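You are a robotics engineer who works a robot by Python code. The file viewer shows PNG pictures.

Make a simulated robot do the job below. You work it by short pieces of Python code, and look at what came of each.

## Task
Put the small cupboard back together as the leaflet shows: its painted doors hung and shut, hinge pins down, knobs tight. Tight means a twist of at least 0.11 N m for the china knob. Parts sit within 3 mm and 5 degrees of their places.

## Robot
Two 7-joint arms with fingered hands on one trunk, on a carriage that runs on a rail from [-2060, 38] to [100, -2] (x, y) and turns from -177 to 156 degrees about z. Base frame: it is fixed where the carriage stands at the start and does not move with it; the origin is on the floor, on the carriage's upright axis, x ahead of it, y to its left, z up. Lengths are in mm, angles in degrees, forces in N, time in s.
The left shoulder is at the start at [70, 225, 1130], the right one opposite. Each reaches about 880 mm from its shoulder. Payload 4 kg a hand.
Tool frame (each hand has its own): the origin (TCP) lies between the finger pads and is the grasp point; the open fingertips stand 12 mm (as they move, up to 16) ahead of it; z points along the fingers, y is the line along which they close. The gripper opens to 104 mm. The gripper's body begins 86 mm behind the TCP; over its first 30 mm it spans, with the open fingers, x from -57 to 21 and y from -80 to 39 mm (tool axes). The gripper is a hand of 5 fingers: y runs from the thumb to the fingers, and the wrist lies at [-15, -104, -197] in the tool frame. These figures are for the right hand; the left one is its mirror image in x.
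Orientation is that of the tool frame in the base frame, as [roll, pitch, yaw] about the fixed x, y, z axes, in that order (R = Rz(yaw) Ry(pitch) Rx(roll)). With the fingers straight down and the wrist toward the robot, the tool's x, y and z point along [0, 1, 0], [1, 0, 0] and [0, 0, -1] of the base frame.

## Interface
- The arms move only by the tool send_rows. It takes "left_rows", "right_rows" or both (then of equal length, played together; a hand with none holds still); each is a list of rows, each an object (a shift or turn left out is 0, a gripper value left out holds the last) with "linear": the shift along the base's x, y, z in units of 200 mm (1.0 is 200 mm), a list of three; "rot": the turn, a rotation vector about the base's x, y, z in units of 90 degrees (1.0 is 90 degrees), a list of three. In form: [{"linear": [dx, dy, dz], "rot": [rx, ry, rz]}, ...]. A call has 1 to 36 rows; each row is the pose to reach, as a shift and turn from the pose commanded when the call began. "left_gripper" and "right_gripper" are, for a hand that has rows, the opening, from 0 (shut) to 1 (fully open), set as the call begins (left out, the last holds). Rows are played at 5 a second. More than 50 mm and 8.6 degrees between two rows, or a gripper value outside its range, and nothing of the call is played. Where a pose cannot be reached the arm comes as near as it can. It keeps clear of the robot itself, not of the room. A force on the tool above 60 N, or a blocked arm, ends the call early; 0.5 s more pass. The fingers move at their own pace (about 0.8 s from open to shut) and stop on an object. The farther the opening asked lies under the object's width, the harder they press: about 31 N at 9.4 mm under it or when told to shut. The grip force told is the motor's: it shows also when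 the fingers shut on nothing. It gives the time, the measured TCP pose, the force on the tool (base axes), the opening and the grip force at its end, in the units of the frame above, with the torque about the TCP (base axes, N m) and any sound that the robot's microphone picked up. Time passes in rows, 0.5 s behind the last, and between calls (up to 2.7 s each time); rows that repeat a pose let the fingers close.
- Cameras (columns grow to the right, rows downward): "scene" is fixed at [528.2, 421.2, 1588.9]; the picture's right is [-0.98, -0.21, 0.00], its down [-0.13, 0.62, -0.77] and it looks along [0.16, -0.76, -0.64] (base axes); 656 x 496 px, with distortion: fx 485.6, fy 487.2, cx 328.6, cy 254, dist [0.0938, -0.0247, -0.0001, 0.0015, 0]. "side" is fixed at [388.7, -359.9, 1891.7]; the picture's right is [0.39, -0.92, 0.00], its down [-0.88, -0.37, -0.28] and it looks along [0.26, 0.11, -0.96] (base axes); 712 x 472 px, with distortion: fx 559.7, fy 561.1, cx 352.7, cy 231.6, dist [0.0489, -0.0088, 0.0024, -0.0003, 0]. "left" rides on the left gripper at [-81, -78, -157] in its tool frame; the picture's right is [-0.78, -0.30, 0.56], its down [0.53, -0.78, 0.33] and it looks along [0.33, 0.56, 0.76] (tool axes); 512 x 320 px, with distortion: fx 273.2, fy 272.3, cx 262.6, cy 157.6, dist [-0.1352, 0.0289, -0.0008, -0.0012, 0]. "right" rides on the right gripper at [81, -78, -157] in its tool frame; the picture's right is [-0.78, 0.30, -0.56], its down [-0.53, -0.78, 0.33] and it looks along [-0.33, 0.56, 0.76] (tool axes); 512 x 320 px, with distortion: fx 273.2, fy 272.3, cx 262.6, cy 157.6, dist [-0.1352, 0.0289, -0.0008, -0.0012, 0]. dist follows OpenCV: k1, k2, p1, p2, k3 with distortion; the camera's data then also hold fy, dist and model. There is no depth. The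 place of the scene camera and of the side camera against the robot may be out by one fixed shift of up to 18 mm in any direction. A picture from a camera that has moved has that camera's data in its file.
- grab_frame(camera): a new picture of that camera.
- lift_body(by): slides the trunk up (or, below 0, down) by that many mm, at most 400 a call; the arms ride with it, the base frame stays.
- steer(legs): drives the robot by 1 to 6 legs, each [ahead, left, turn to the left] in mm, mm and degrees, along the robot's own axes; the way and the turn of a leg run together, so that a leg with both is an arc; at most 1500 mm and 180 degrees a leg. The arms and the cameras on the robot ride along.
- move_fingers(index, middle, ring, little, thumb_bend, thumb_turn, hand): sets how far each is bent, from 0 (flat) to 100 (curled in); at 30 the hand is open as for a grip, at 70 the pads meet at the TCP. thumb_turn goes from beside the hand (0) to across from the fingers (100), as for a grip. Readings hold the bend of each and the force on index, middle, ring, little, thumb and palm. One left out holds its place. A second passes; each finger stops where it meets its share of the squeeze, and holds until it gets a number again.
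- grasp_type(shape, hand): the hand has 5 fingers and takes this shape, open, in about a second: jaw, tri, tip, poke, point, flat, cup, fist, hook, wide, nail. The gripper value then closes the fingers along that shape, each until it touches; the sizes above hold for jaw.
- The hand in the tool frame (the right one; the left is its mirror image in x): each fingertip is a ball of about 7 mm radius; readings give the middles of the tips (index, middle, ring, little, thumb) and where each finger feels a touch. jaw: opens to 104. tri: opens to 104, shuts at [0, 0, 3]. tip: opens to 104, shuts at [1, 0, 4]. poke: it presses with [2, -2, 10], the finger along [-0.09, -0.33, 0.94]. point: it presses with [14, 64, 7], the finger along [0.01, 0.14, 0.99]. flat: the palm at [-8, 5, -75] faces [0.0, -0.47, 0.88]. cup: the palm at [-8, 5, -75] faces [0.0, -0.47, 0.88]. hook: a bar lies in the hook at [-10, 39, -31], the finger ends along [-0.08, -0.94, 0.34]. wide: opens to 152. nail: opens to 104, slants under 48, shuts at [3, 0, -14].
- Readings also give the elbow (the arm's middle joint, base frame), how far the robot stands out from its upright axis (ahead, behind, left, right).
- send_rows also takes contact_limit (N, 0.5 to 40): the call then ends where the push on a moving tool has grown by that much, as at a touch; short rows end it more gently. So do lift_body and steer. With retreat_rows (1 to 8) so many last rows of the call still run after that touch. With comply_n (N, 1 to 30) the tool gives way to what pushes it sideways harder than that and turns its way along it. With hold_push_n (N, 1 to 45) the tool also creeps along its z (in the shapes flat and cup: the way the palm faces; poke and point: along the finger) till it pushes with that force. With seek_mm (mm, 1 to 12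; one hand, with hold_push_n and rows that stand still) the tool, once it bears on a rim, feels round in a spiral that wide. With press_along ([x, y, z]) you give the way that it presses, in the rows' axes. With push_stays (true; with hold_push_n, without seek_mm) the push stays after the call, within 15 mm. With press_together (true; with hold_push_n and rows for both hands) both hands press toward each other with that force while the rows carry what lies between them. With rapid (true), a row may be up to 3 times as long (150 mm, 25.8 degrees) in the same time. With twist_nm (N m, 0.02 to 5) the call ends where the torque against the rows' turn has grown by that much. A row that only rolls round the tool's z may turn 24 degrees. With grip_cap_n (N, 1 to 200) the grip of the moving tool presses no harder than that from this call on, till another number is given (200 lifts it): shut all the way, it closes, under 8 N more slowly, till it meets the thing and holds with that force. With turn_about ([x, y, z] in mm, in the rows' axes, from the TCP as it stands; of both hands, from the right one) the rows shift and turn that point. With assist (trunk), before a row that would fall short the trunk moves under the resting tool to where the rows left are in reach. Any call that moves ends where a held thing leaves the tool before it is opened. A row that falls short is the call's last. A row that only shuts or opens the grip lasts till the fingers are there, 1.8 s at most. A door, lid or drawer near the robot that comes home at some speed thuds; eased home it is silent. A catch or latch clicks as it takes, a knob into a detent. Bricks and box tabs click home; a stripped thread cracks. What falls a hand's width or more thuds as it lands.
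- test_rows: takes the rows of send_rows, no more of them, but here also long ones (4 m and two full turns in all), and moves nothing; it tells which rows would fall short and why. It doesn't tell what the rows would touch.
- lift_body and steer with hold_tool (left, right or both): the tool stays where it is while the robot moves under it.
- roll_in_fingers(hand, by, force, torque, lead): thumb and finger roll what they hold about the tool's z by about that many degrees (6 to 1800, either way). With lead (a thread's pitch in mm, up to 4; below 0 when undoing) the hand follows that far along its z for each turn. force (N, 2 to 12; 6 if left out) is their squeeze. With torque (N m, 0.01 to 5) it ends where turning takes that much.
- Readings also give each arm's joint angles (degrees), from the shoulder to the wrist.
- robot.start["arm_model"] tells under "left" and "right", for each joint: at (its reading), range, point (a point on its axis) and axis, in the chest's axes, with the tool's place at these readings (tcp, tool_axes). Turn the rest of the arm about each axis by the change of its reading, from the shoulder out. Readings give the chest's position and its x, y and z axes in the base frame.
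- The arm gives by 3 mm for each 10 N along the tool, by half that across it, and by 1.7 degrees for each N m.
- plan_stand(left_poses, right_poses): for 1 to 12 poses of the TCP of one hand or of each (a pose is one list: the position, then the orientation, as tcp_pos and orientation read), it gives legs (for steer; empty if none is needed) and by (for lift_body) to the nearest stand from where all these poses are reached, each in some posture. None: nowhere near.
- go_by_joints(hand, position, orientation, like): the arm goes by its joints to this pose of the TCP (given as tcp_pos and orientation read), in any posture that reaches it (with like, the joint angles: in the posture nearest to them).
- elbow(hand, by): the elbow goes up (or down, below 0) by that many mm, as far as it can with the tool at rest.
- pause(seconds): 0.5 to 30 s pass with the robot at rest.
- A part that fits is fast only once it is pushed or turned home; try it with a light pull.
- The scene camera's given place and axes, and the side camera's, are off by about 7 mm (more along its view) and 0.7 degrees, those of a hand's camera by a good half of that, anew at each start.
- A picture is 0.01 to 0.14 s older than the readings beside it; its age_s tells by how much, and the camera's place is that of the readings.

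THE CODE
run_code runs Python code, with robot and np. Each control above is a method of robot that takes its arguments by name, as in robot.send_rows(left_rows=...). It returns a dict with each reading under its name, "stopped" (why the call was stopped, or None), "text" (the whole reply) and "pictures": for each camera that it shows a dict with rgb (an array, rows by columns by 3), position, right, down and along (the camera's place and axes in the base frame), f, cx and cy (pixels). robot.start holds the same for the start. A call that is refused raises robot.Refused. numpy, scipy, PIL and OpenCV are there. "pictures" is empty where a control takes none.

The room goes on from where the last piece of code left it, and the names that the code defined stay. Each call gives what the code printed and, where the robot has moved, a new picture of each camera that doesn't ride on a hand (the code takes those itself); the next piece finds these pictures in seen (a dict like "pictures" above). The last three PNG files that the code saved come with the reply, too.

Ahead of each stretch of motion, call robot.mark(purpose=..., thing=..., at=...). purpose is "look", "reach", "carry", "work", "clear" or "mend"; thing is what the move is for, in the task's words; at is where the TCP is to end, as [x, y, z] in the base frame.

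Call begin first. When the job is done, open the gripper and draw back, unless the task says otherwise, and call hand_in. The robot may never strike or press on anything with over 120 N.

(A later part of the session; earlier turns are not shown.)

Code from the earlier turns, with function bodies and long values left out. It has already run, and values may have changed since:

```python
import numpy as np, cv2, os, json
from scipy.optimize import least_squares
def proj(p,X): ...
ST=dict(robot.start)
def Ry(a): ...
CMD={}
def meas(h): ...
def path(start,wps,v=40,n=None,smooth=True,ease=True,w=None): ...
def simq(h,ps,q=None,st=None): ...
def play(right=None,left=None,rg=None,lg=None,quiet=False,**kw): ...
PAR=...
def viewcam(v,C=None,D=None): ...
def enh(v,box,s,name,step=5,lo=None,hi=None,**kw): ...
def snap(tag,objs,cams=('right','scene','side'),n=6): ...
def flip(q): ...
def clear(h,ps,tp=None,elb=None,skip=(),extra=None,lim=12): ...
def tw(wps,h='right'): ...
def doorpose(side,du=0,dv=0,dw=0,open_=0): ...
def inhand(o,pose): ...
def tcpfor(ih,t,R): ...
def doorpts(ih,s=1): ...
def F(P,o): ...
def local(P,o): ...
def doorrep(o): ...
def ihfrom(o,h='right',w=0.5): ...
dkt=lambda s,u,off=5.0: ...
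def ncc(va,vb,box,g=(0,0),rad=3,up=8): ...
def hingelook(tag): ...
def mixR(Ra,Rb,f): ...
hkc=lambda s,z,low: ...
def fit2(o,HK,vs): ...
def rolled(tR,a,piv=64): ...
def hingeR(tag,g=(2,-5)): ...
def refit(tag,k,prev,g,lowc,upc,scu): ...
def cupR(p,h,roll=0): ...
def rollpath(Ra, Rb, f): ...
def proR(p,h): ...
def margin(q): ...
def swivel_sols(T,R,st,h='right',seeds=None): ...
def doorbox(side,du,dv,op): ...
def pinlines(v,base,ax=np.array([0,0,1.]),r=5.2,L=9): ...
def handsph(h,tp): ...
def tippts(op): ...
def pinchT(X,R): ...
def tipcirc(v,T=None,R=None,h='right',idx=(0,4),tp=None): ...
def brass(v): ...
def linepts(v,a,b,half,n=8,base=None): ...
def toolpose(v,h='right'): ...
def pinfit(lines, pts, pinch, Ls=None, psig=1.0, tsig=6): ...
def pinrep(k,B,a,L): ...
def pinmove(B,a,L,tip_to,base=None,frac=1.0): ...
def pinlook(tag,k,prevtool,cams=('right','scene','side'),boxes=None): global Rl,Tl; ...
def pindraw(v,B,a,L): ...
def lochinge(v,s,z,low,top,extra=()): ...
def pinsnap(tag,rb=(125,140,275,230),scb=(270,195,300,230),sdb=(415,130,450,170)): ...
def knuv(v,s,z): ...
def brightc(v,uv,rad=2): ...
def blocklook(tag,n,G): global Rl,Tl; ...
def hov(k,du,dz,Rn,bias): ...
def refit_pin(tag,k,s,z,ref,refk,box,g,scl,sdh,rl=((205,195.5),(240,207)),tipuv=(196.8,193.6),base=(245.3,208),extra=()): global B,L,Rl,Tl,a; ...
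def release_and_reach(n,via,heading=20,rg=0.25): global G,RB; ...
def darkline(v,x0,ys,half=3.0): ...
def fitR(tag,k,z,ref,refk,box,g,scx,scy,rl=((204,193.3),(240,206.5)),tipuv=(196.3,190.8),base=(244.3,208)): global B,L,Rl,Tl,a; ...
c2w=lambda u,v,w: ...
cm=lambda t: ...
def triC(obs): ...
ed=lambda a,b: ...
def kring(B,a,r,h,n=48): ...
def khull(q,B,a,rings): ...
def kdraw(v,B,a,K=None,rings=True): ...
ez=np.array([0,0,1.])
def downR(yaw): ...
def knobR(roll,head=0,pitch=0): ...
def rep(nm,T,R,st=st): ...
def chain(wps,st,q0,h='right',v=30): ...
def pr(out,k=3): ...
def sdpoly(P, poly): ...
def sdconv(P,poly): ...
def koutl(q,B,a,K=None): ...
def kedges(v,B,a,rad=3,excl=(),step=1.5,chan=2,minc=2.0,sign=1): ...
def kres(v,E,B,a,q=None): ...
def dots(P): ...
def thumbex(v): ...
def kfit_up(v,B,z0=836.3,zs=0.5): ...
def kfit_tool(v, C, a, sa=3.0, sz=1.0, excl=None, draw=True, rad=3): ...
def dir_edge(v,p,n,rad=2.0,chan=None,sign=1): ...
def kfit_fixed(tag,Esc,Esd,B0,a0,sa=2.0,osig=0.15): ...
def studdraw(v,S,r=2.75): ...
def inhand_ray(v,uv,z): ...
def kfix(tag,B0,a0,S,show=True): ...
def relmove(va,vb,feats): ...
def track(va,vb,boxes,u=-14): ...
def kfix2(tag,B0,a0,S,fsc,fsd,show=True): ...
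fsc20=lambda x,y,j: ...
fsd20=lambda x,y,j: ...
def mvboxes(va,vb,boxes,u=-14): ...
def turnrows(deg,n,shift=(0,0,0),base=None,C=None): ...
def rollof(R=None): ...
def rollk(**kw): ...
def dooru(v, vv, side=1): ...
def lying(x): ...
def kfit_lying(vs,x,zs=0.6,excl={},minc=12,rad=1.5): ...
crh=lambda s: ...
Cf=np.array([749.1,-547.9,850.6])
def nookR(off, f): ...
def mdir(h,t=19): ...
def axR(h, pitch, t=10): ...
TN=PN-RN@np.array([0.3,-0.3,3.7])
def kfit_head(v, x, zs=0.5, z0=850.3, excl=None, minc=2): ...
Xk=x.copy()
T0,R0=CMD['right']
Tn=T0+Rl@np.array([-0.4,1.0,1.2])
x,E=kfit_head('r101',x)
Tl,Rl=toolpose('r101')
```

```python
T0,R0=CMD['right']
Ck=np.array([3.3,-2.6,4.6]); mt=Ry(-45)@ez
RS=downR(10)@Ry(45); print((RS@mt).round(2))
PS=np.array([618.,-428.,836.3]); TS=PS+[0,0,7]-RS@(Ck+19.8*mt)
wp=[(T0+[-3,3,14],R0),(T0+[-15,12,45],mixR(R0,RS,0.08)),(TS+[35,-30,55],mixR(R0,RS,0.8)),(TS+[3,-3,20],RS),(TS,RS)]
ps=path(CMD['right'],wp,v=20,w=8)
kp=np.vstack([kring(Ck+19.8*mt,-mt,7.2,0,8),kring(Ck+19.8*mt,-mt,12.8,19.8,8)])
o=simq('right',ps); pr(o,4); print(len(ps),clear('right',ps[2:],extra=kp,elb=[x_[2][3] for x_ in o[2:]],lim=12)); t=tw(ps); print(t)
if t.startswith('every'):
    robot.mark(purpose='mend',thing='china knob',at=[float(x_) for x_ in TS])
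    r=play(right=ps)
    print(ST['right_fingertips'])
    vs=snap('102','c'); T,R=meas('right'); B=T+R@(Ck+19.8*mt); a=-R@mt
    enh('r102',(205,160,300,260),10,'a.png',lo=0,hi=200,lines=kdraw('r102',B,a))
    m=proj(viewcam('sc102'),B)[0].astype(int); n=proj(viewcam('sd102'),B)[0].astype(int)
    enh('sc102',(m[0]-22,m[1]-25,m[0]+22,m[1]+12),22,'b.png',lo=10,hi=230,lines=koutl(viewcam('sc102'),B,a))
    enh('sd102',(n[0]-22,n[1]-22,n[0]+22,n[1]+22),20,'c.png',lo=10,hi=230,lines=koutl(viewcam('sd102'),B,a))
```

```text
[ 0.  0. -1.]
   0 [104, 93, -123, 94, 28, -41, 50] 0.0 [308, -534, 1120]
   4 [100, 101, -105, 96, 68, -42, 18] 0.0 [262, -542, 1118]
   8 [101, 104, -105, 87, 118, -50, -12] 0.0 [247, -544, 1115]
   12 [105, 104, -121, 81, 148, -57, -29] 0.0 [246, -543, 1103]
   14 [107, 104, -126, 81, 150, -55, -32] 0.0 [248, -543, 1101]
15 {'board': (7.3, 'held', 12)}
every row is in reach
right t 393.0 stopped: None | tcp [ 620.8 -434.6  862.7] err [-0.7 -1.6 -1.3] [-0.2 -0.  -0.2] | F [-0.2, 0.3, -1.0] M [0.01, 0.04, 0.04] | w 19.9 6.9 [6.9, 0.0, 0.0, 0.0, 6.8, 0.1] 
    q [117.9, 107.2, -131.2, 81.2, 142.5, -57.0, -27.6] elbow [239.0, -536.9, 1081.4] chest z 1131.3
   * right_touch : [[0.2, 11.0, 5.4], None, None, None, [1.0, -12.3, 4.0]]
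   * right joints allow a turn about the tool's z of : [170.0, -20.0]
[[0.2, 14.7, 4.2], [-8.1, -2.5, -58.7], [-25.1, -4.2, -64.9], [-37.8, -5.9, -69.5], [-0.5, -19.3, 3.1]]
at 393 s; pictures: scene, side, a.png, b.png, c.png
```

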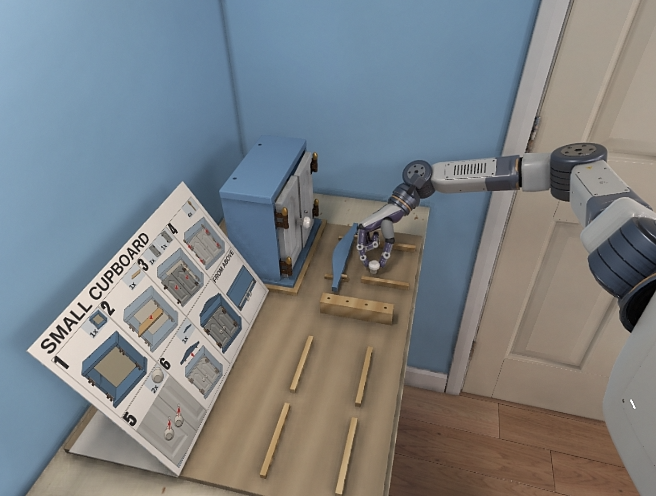

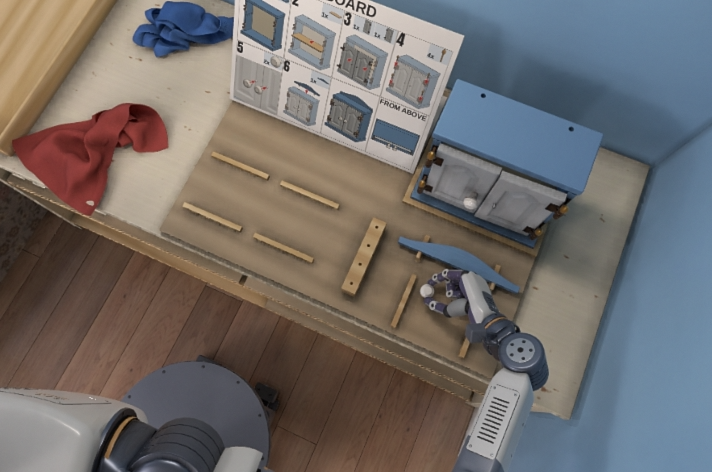

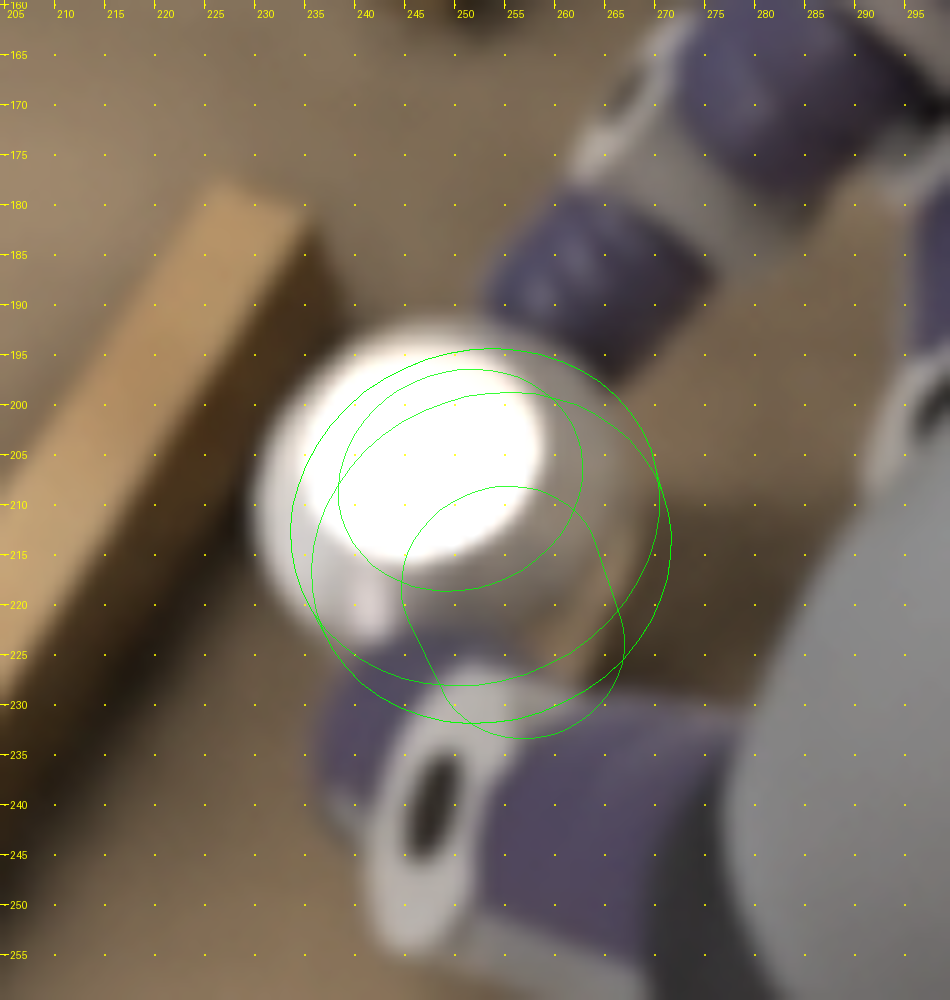

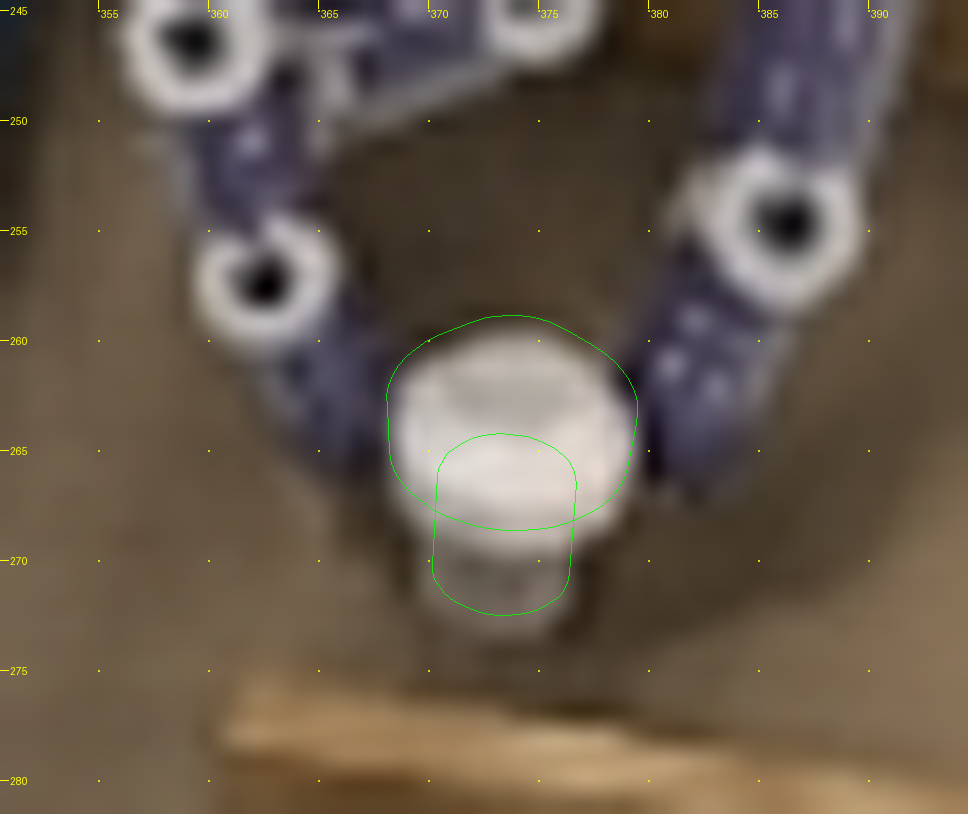

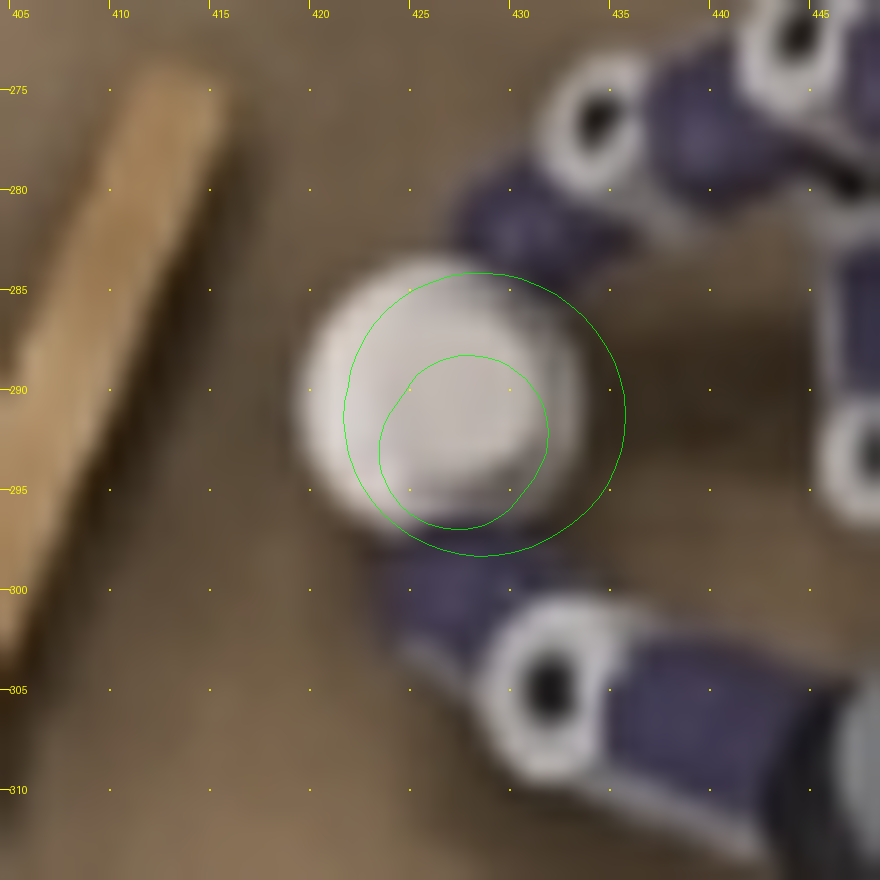

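```python
def kfit_all(vs,B,a,sa=6,minc=12,excl={},rad=1.5):
    x=np.r_[B,a[0]/a[2],a[1]/a[2],np.zeros(len(vs))]; un=lambda y:(y[:3],np.array([y[3],y[4],1.])/np.linalg.norm([y[3],y[4],1.]))
    for it in range(3):
        E={v:kedges(v,*un(x),rad=(rad if it==0 else rad*0.6)*(1 if v[0]=='s' else 2),step=0.8 if v[0]=='s' else 1.5,chan=2,minc=minc if v[0]=='s' else 3,excl=excl.get(v,())) for v in vs}
        s=least_squares(lambda y: np.r_[np.concatenate([(kres(v,E[v],*un(y))-y[5+i])/0.3 for i,v in enumerate(vs)]),y[3:5]/np.radians(sa),y[5:]/0.25],x,loss='soft_l1'); x=s.x
    B,a=un(x); print('mouth',B.round(2),'band',(B+19.8*a).round(2),'lean',np.degrees(a[:2]).round(1),x[5:].round(2)); return B,a,E
B,a,E=kfit_all(['sc102','sd102'],B+[-0.5,4,1],a)
T0,R0=CMD['right']; dz=B[2]-836.3
ps=[(T0+[0,0,-d_],R0) for d_ in np.r_[np.linspace(1.5,max(dz-1,2),3),dz,dz+0.8,dz+1.6,dz+2.4,dz+3.2]]
robot.mark(purpose='mend',thing='china knob',at=[float(x_) for x_ in T0-[0,0,dz]])
r=play(right=ps,contact_limit=2)
vs=snap('103','c')
B,a,E=kfit_all(['sc103','sd103'],B-[0,0,dz],a)
m=proj(viewcam('sc103'),B)[0].astype(int); n=proj(viewcam('sd103'),B)[0].astype(int)
enh('sc103',(m[0]-22,m[1]-25,m[0]+22,m[1]+12),22,'b.png',lo=10,hi=230,lines=koutl(viewcam('sc103'),B,a)+dots(E['sc103']))
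enh('sd103',(n[0]-22,n[1]-22,n[0]+22,n[1]+22),20,'c.png',lo=10,hi=230,lines=kdraw('sd103',B,a))
enh('r103',(205,160,300,260),10,'a.png',lo=0,hi=250,lines=kdraw('r103',B,a))
```

```text
mouth [ 617.44 -424.04  843.18] band [ 616.65 -425.39  862.92] lean [-2.3 -3.9] [-0.13 -0.11]
right t 394.7 stopped: stopped in row 6 (right hand): the force on the tool changed by as much as was asked; the commanded pose now lies on the row's line, as far along as the tool got | tcp [ 621.  -432.2  859. ] err [-0.5  0.8  5.1] [-0.3 -0.1 -0.2] | F [-0.9, -0.5, 1.2] M [0.03, 0.01, -0.01] | w 19.6 7.3 [6.2, 0.0, 0.0, 0.1, 6.6, 0.0] 
    q [118.3, 106.8, -132.8, 80.8, 143.5, -56.4, -28.7] elbow [240.9, -538.9, 1078.5] chest z 1131.3
   * right_touch : [[2.0, 10.9, 5.3], None, None, None, [2.3, -13.4, 3.8]]
   * right joints allow a turn about the tool's z of : [160.0, -20.0]
   * stopped in row 6 (right hand) : the force on the tool changed by as much as was asked; the commanded pose now lies on the row's line, as far along as the tool got
mouth [ 616.34 -422.98  837.88] band [ 617.27 -423.94  857.64] lean [ 2.7 -2.8] [-0.2  -0.14]
at 395 s; pictures: scene, side, b.png, c.png, a.png
```

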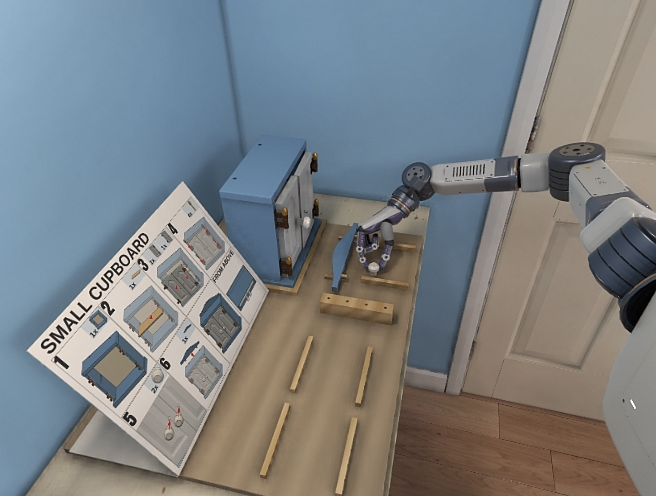

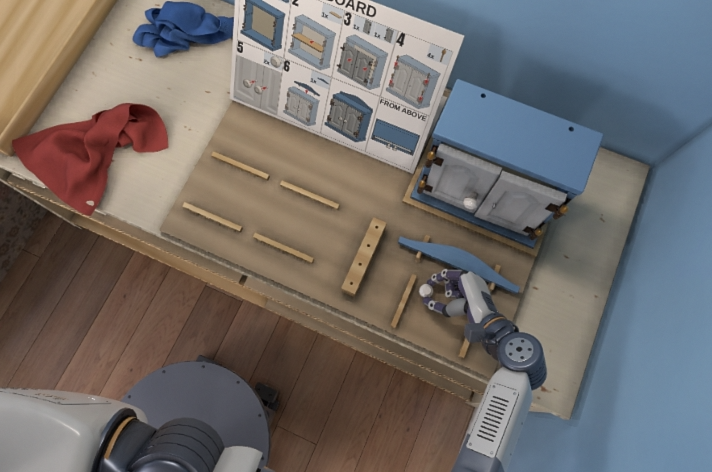

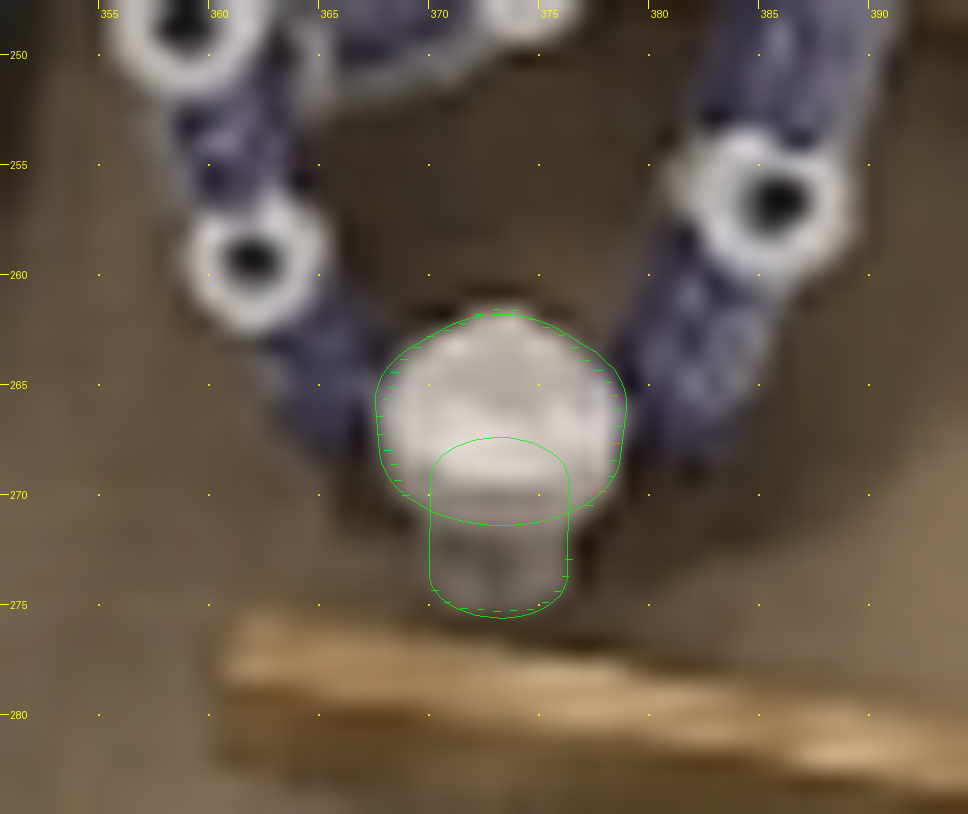

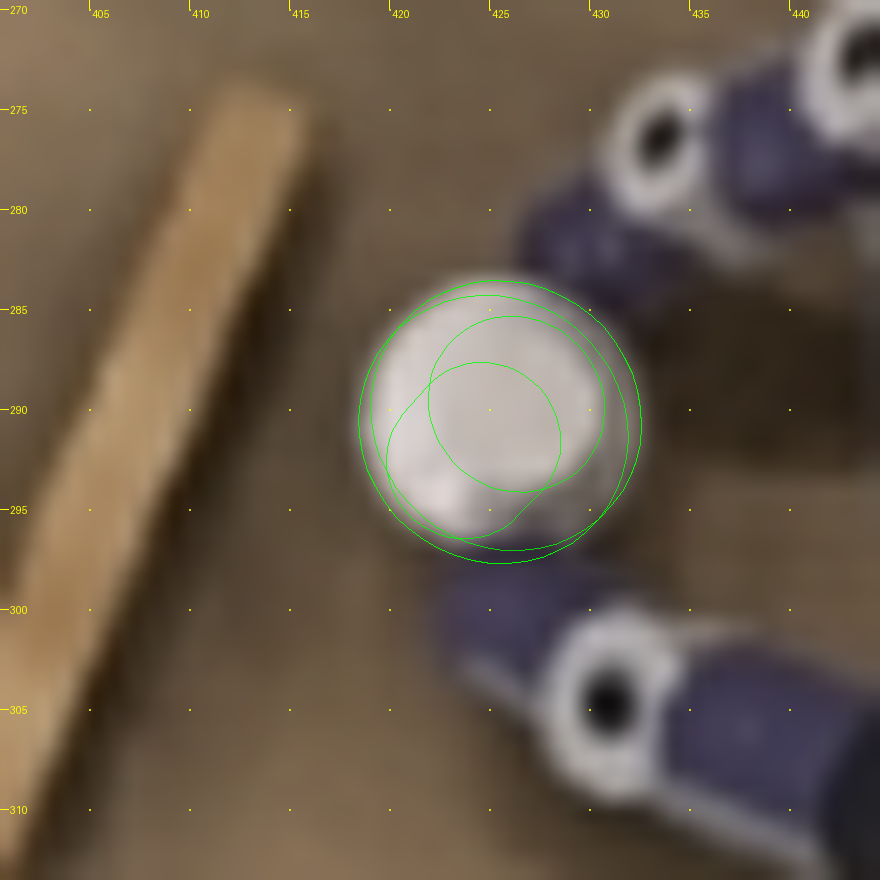

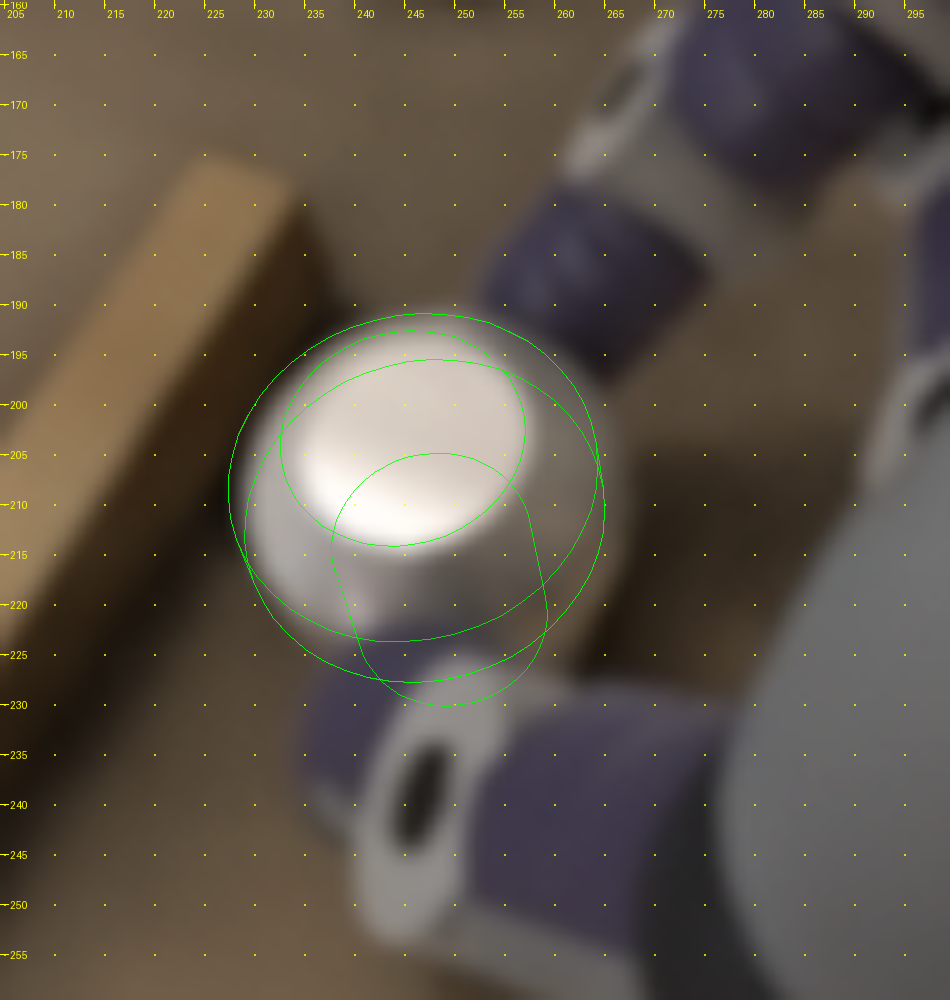

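```python
T0,R0=CMD['right']; Cb=np.array([617.0,-424.2,856.3]); RK3=downR(75)
p0=R0.T@(Cb-T0); p1=np.array([0.3,0,3.9]); print(p0)
ps=[(T0,R0)]*2
for f in np.r_[0.04,0.13,np.linspace(0.24,0.9,7),0.97,1]:
    R=mixR(R0,RK3,f); g=min(1,f*2.5); ps.append((Cb-R@(p0*(1-g)+p1*g),R))
print(clear('right',ps,tp=tippts(40),lim=14),tw(ps))
robot.mark(purpose='mend',thing='china knob',at=[float(x_) for x_ in ps[-1][0]])
r=play(right=ps,rg=0.38)
print(ST['right_fingertips'])
vs=snap('104','c')
Tl,Rl=toolpose('r104')
B,E=kfit_up('r104',np.r_[Cb[:2],836.3])
enh('r104',(215,160,300,265),9,'a.png',lo=0,hi=200,lines=koutl(viewcam('r104'),B,ez)+dots(E)+tipcirc('r104',Tl,Rl))
m=proj(viewcam('sc104'),B)[0].astype(int)
enh('sc104',(m[0]-22,m[1]-25,m[0]+22,m[1]+12),22,'b.png',lo=10,hi=230,lines=koutl(viewcam('sc104'),B,ez)+tipcirc('sc104',Tl,Rl))
```

```text
[ 4.18819292 -2.5799556   7.94310199]
{'board': (10.5, 'th', 6), 'bat1': (-2.3, 'idx', 12)} every row is in reach
right t 398.5 stopped: None | tcp [ 617.4 -423.1  862.5] err [0.1 1.2 2.3] [ 0.  -0.3 -0.2] | F [1.1, 0.6, 4.6] M [0.09, -0.01, -0.06] | w 38.2 0.0 [4.3, 0.0, 0.0, 0.0, 0.1, 0.0] 
    q [117.6, 98.1, -126.1, 86.6, 123.5, -70.8, -79.5] elbow [288.2, -533.3, 1107.2] chest z 1134.2
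   * right_touch : [[2.0, 30.5, 12.0], None, None, None, None]
   * right joints allow a turn about the tool's z of : [210.0, -110.0]
[[0.7, 27.6, 4.0], [-8.8, -4.2, -46.5], [-24.7, -6.8, -56.6], [-37.1, -8.4, -62.6], [0.2, -27.9, 2.9]]
[ 618.22 -423.98  836.32    0.26] 78 0.37 band in tool [-0.21 -0.54  5.72]
at 398 s; pictures: scene, side, a.png, b.png
```

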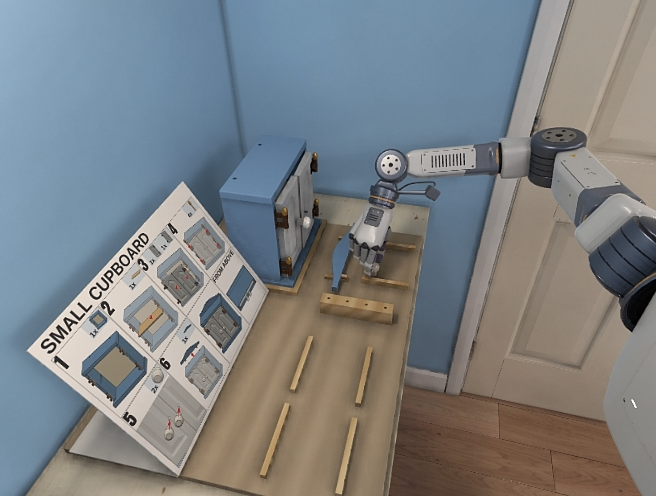

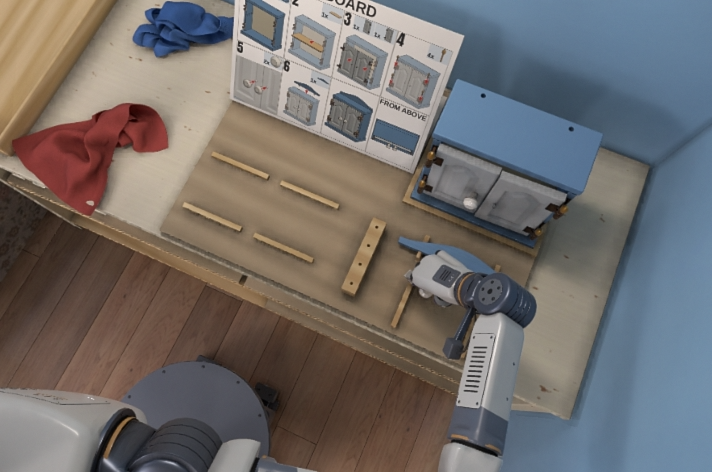

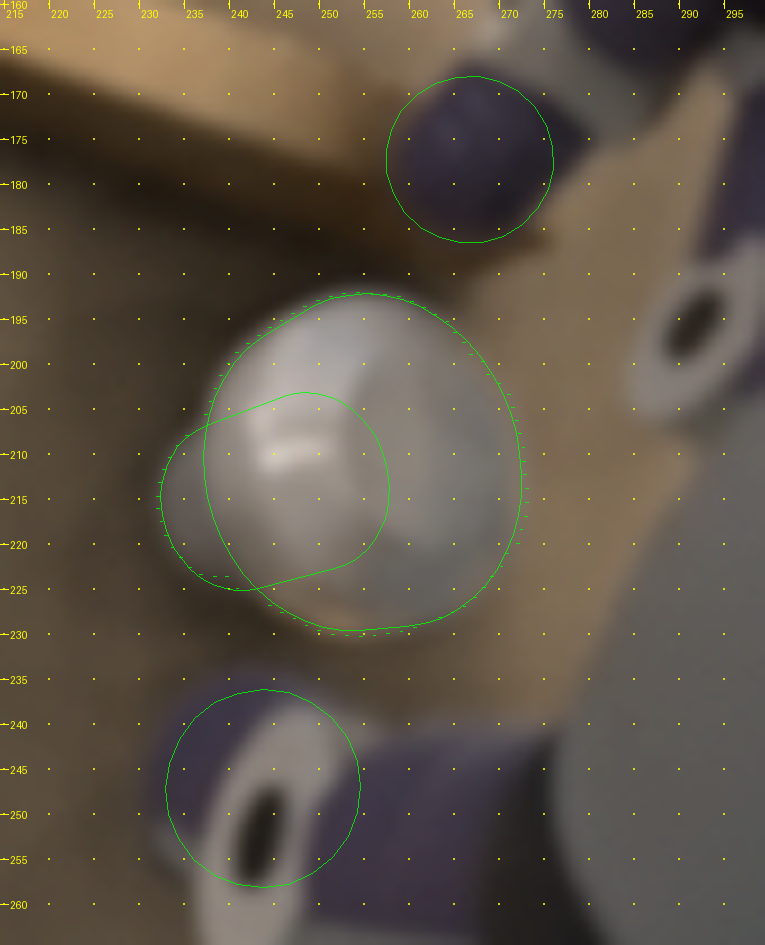

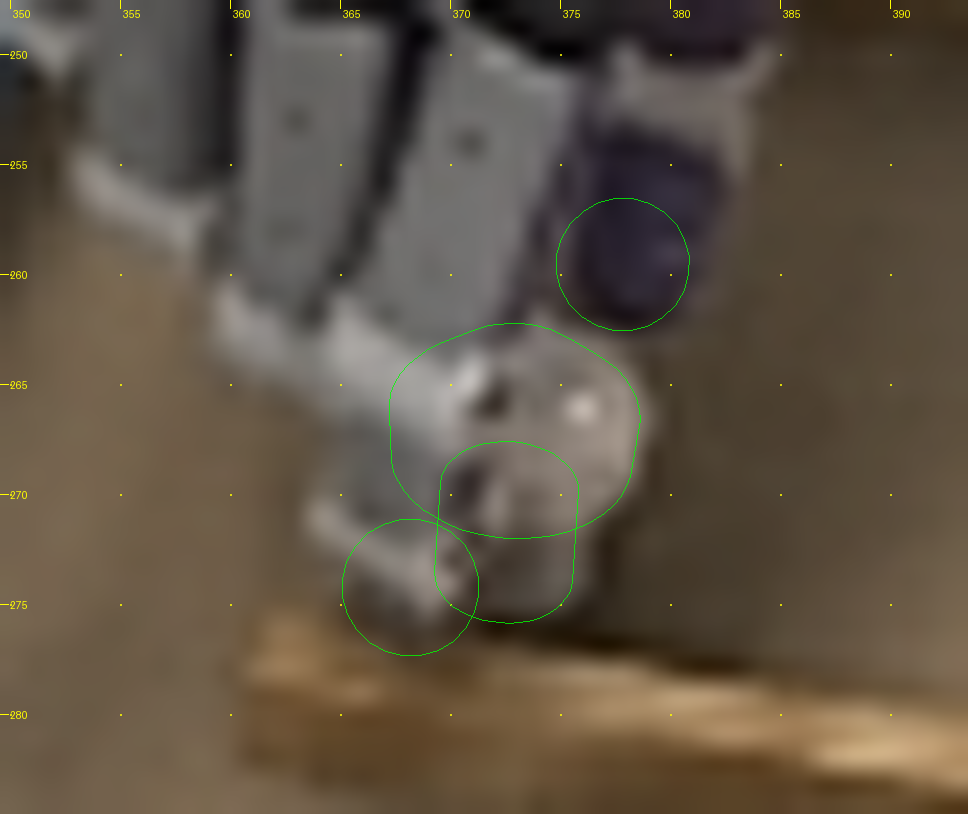

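```python
T0,R0=CMD['right']; Bk=B.copy(); yv=Rl[:,1]
ps=[(T0+[0,0,2.2]-yv*0.3,R0),(T0+[0,0,2.2]-yv*0.8,R0),(T0+[0,0,1.5]-yv*1.0,R0),(T0+[0,0,0.4]-yv*1.0,R0)]
robot.mark(purpose='mend',thing='china knob',at=[float(x_) for x_ in ps[-1][0]])
r=play(right=ps,rg=0.29)
print(ST['right_fingertips'])
vs=snap('105','c')
Tl,Rl=toolpose('r105')
B,E=kfit_up('r105',Bk)
enh('r105',(215,160,300,265),9,'a.png',lo=0,hi=200,lines=koutl(viewcam('r105'),B,ez)+dots(E)+tipcirc('r105',Tl,Rl))
```

```text
right t 399.9 stopped: None | tcp [ 616.8 -426.5  859.3] err [-0.2 -1.3 -1.3] [-0.   0.2 -0.1] | F [0.6, 0.5, 0.6] M [0.0, -0.02, 0.03] | w 28.6 0.8 [0.4, 0.0, 0.0, 0.1, 0.4, 0.0] 
    q [117.4, 97.8, -126.2, 86.3, 123.6, -71.0, -79.5] elbow [286.9, -535.7, 1110.2] chest z 1134.1
   * right_touch : [None, None, None, None, [0.9, -12.4, 1.8]]
   * right joints allow a turn about the tool's z of : [210.0, -110.0]
[[1.0, 19.3, 4.6], [-8.1, -3.9, -54.2], [-25.4, -6.5, -61.1], [-37.1, -7.3, -66.9], [0.4, -20.3, 1.9]]
[ 617.17 -425.99  836.29    0.2 ] 51 0.31 band in tool [0.03 0.12 3.44]
at 400 s; pictures: scene, side, a.png
```

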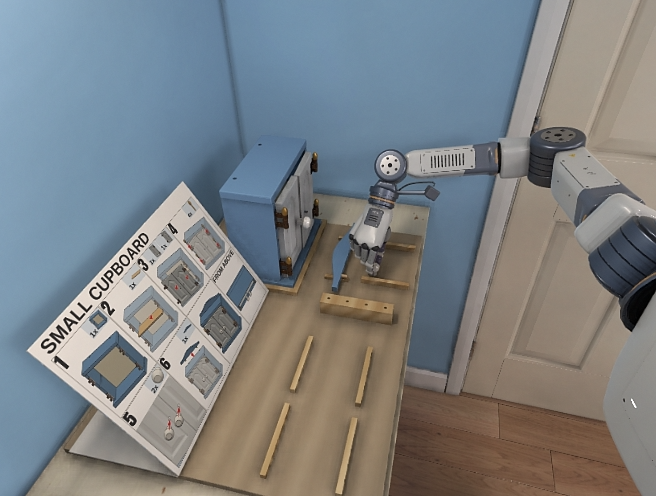

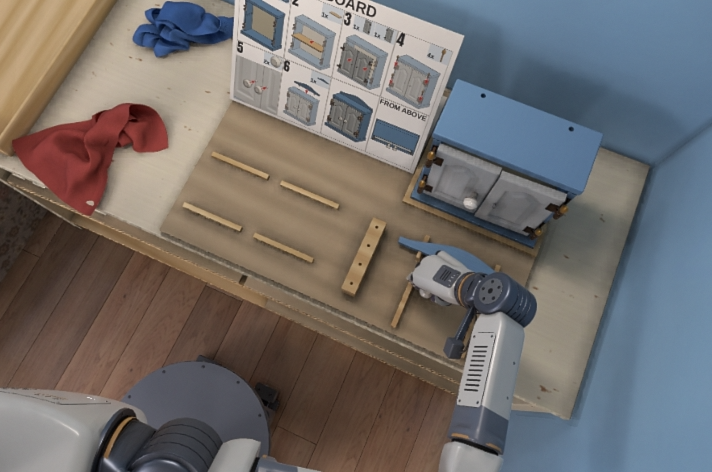

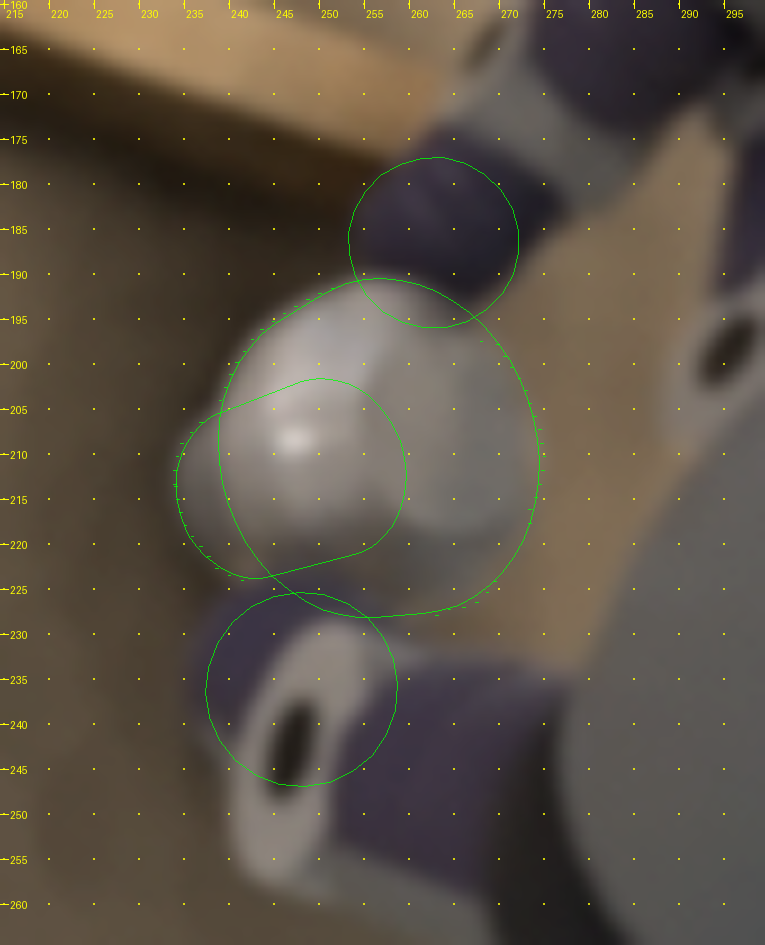

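```python
import inspect
robot.mark(purpose='reach',thing='china knob',at=[617,-426,859])
r=play(right=[CMD['right']]*4,rg=0,grip_cap_n=7)
print(ST['right_fingertips'])
snap('106',[],cams=('right','scene','side'))
Ck,ak=kfit_tool('r106',np.array([0.0,0.1,3.4]),np.array([0,0,-1.]))
print(cm('106'))
```

```text
right t 400.9 stopped: None | tcp [ 616.9 -426.3  859.4] err [-0.1 -1.1 -1.2] [-0.1  0.1 -0.1] | F [-0.4, 0.0, 0.7] M [-0.05, 0.0, 0.01] | w 22.9 7.5 [5.6, 0.0, 0.0, 0.0, 5.7, 0.0] 
    q [117.4, 97.8, -126.2, 86.3, 123.7, -70.9, -79.5] elbow [286.9, -535.7, 1110.2] chest z 1134.2
   * left_mean force : [0.21, 0.02, 0.03]
   * right_mean force : [-0.08, -0.24, 0.33]
   * right_touch : [[-0.5, 13.0, 4.2], None, None, None, [0.9, -12.4, 2.7]]
   * right joints allow a turn about the tool's z of : [210.0, -110.0]
[[-0.1, 18.2, 3.9], [-8.0, -2.9, -56.8], [-25.3, -4.8, -65.2], [-37.4, -5.9, -70.0], [0.2, -18.2, 2.8]]
band in tool [-0.19 -0.18  3.6 ] mouth in tool [-0.5   0.87 23.37] tilt of mouth dir (x,y) deg [-0.9  3. ] n 52 off 0.51 rms 0.32
[(array([ 0.17, -0.36], dtype=float32), 0.954), (array([ 0.19, -0.36], dtype=float32), 0.935), (array([-0.61,  0.02], dtype=float32), 0.939)]
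at 401 s; pictures: scene, side, a.png
```

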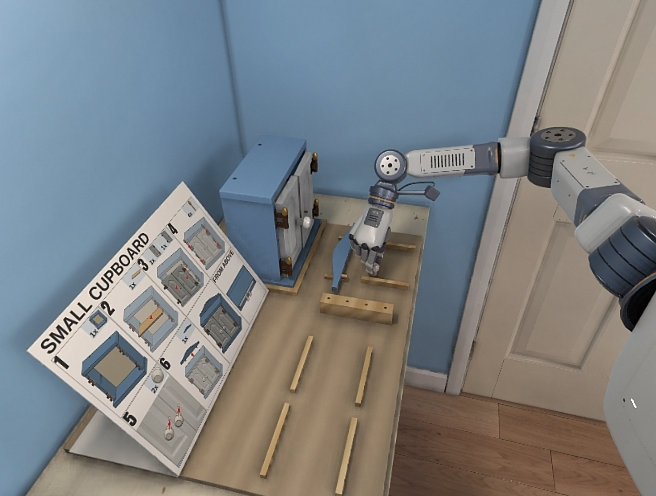

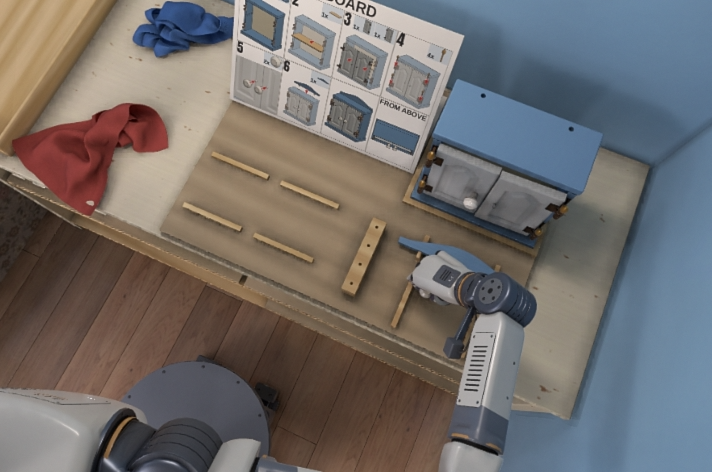

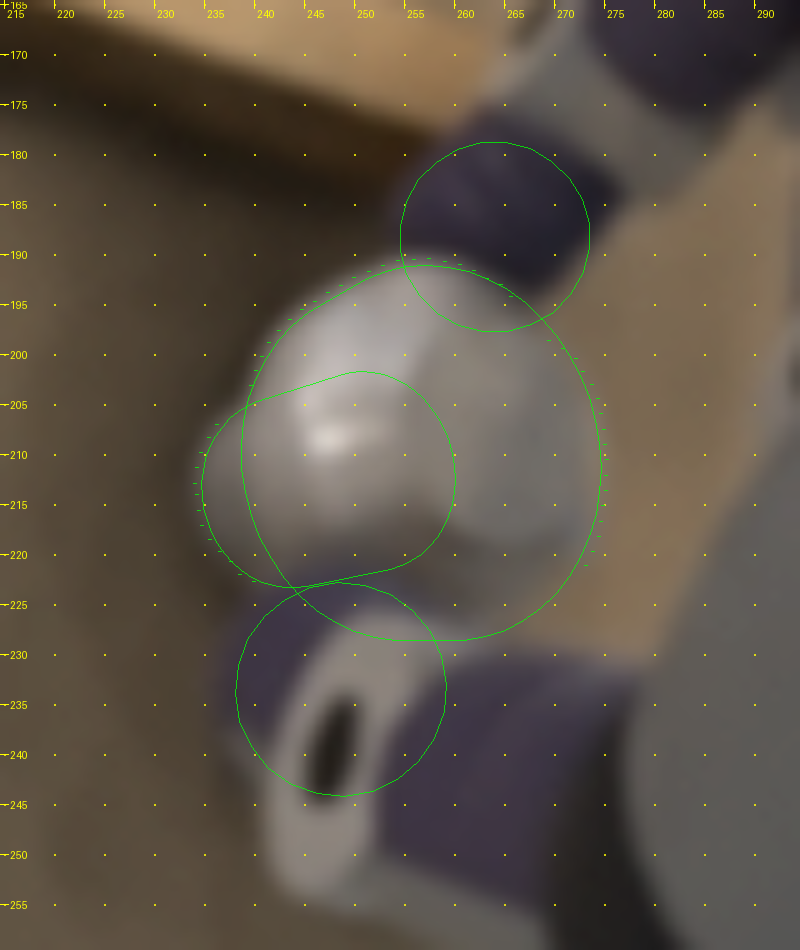

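```python
print([dooru('sd106',v) for v in (-90,-60,-30,-15,15,30,60,90)])
S=np.array([-26.0,-19.2,95.8])
m=proj(viewcam('sc106'),c2w(*S))[0].astype(int); n=proj(viewcam('sd106'),c2w(*S))[0].astype(int); print(m,n)
enh('sd106',(n[0]-25,n[1]-20,n[0]+15,n[1]+18),22,'b.png',lo=40,hi=230,lines=studdraw('sd106',S))
enh('sc106',(m[0]-20,m[1]-18,m[0]+15,m[1]+18),24,'c.png',lo=40,hi=240,lines=studdraw('sc106',S))
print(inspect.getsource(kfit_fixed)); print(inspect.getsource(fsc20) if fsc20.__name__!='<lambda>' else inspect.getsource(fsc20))
print(PAR)
```

```text
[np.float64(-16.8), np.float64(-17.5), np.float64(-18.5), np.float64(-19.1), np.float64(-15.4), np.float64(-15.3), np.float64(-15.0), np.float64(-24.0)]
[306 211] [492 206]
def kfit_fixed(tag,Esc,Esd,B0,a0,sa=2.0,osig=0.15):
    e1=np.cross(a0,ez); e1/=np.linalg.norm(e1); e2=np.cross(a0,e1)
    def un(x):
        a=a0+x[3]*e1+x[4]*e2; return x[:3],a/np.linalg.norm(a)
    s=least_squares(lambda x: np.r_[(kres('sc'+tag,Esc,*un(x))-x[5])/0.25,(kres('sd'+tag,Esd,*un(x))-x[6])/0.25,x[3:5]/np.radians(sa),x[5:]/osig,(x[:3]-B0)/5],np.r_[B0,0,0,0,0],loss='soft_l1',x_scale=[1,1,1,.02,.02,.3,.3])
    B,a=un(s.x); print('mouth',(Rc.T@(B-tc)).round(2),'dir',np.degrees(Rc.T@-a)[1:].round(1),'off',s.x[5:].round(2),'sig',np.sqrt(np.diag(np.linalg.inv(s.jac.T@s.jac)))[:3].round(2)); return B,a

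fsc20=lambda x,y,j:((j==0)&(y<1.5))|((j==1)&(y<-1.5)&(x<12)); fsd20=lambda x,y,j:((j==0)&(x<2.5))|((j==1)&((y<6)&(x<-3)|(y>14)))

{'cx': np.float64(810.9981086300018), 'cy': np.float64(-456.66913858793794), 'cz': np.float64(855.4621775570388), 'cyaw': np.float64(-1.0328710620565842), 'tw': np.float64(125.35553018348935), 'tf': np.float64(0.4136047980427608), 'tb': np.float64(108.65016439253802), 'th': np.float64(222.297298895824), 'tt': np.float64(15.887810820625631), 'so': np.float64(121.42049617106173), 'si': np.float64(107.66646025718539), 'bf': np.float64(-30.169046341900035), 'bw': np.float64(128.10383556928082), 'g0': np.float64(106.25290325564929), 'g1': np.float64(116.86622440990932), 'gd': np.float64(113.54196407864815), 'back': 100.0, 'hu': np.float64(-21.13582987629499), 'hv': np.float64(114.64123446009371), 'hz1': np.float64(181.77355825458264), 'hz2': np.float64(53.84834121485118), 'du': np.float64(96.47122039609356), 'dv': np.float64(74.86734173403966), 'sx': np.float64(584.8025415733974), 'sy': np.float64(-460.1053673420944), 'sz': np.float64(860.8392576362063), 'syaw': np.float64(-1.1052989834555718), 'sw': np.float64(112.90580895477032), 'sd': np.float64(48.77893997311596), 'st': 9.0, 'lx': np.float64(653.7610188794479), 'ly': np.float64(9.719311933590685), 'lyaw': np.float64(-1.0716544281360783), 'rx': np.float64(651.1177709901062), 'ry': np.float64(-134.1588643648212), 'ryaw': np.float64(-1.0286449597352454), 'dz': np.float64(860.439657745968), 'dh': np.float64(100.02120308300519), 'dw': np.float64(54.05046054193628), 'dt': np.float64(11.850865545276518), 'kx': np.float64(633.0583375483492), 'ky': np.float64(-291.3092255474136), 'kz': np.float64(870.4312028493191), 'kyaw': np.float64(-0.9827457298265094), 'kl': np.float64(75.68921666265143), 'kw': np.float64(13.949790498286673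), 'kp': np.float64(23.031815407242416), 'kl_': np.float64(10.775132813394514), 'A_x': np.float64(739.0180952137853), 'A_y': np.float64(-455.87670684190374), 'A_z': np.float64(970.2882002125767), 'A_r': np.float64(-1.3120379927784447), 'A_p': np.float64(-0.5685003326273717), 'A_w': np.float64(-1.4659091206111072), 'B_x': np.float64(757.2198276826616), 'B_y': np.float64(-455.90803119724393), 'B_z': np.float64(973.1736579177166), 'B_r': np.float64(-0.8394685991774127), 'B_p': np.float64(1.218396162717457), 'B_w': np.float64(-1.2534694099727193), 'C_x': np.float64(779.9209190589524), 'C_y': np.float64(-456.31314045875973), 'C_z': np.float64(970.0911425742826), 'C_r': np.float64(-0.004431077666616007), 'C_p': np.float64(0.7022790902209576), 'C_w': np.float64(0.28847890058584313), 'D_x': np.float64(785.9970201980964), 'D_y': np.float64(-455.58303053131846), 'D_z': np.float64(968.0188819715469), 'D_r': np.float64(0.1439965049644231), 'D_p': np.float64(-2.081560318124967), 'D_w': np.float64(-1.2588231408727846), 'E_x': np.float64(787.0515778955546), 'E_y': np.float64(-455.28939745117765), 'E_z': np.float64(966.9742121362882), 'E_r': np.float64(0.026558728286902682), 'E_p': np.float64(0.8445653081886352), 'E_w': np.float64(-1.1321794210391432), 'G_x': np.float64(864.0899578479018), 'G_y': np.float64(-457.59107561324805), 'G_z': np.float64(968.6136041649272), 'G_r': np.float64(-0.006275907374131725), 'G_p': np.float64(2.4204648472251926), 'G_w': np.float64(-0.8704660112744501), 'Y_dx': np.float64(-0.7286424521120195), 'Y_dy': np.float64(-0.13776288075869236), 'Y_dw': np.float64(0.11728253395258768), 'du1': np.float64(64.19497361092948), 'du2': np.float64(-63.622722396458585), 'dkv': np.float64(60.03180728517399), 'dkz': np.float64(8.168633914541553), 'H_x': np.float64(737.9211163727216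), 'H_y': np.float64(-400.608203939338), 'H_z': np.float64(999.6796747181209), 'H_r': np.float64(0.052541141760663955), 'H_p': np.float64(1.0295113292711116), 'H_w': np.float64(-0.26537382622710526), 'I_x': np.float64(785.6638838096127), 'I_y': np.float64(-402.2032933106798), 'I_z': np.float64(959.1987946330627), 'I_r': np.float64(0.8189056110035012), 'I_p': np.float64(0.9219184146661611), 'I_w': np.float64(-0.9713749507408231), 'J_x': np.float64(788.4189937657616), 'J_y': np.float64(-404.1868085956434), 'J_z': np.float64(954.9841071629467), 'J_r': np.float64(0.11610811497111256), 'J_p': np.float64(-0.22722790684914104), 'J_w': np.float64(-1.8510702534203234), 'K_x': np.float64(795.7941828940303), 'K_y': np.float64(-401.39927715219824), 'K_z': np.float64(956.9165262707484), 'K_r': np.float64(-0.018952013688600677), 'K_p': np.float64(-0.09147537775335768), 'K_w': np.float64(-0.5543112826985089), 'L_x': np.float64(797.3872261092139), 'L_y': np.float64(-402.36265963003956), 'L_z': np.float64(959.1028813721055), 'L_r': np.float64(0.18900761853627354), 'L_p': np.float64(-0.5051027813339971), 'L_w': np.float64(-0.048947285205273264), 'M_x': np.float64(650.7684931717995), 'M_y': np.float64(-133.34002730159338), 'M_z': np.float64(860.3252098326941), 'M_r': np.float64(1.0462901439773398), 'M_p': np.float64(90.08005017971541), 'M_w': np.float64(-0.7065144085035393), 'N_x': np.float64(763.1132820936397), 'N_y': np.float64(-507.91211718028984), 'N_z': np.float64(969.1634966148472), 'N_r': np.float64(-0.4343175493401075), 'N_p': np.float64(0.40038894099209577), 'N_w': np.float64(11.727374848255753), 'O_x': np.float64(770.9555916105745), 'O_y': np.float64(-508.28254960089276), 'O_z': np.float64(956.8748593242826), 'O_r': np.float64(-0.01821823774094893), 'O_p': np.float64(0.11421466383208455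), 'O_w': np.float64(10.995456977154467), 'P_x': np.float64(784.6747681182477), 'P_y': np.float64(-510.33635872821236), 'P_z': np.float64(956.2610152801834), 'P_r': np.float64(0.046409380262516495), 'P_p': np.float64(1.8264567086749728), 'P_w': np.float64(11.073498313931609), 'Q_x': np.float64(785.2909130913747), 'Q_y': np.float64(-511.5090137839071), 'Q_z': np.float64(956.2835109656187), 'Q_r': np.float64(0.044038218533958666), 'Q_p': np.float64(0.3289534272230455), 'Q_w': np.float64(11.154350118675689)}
at 401 s; pictures: b.png, c.png
```

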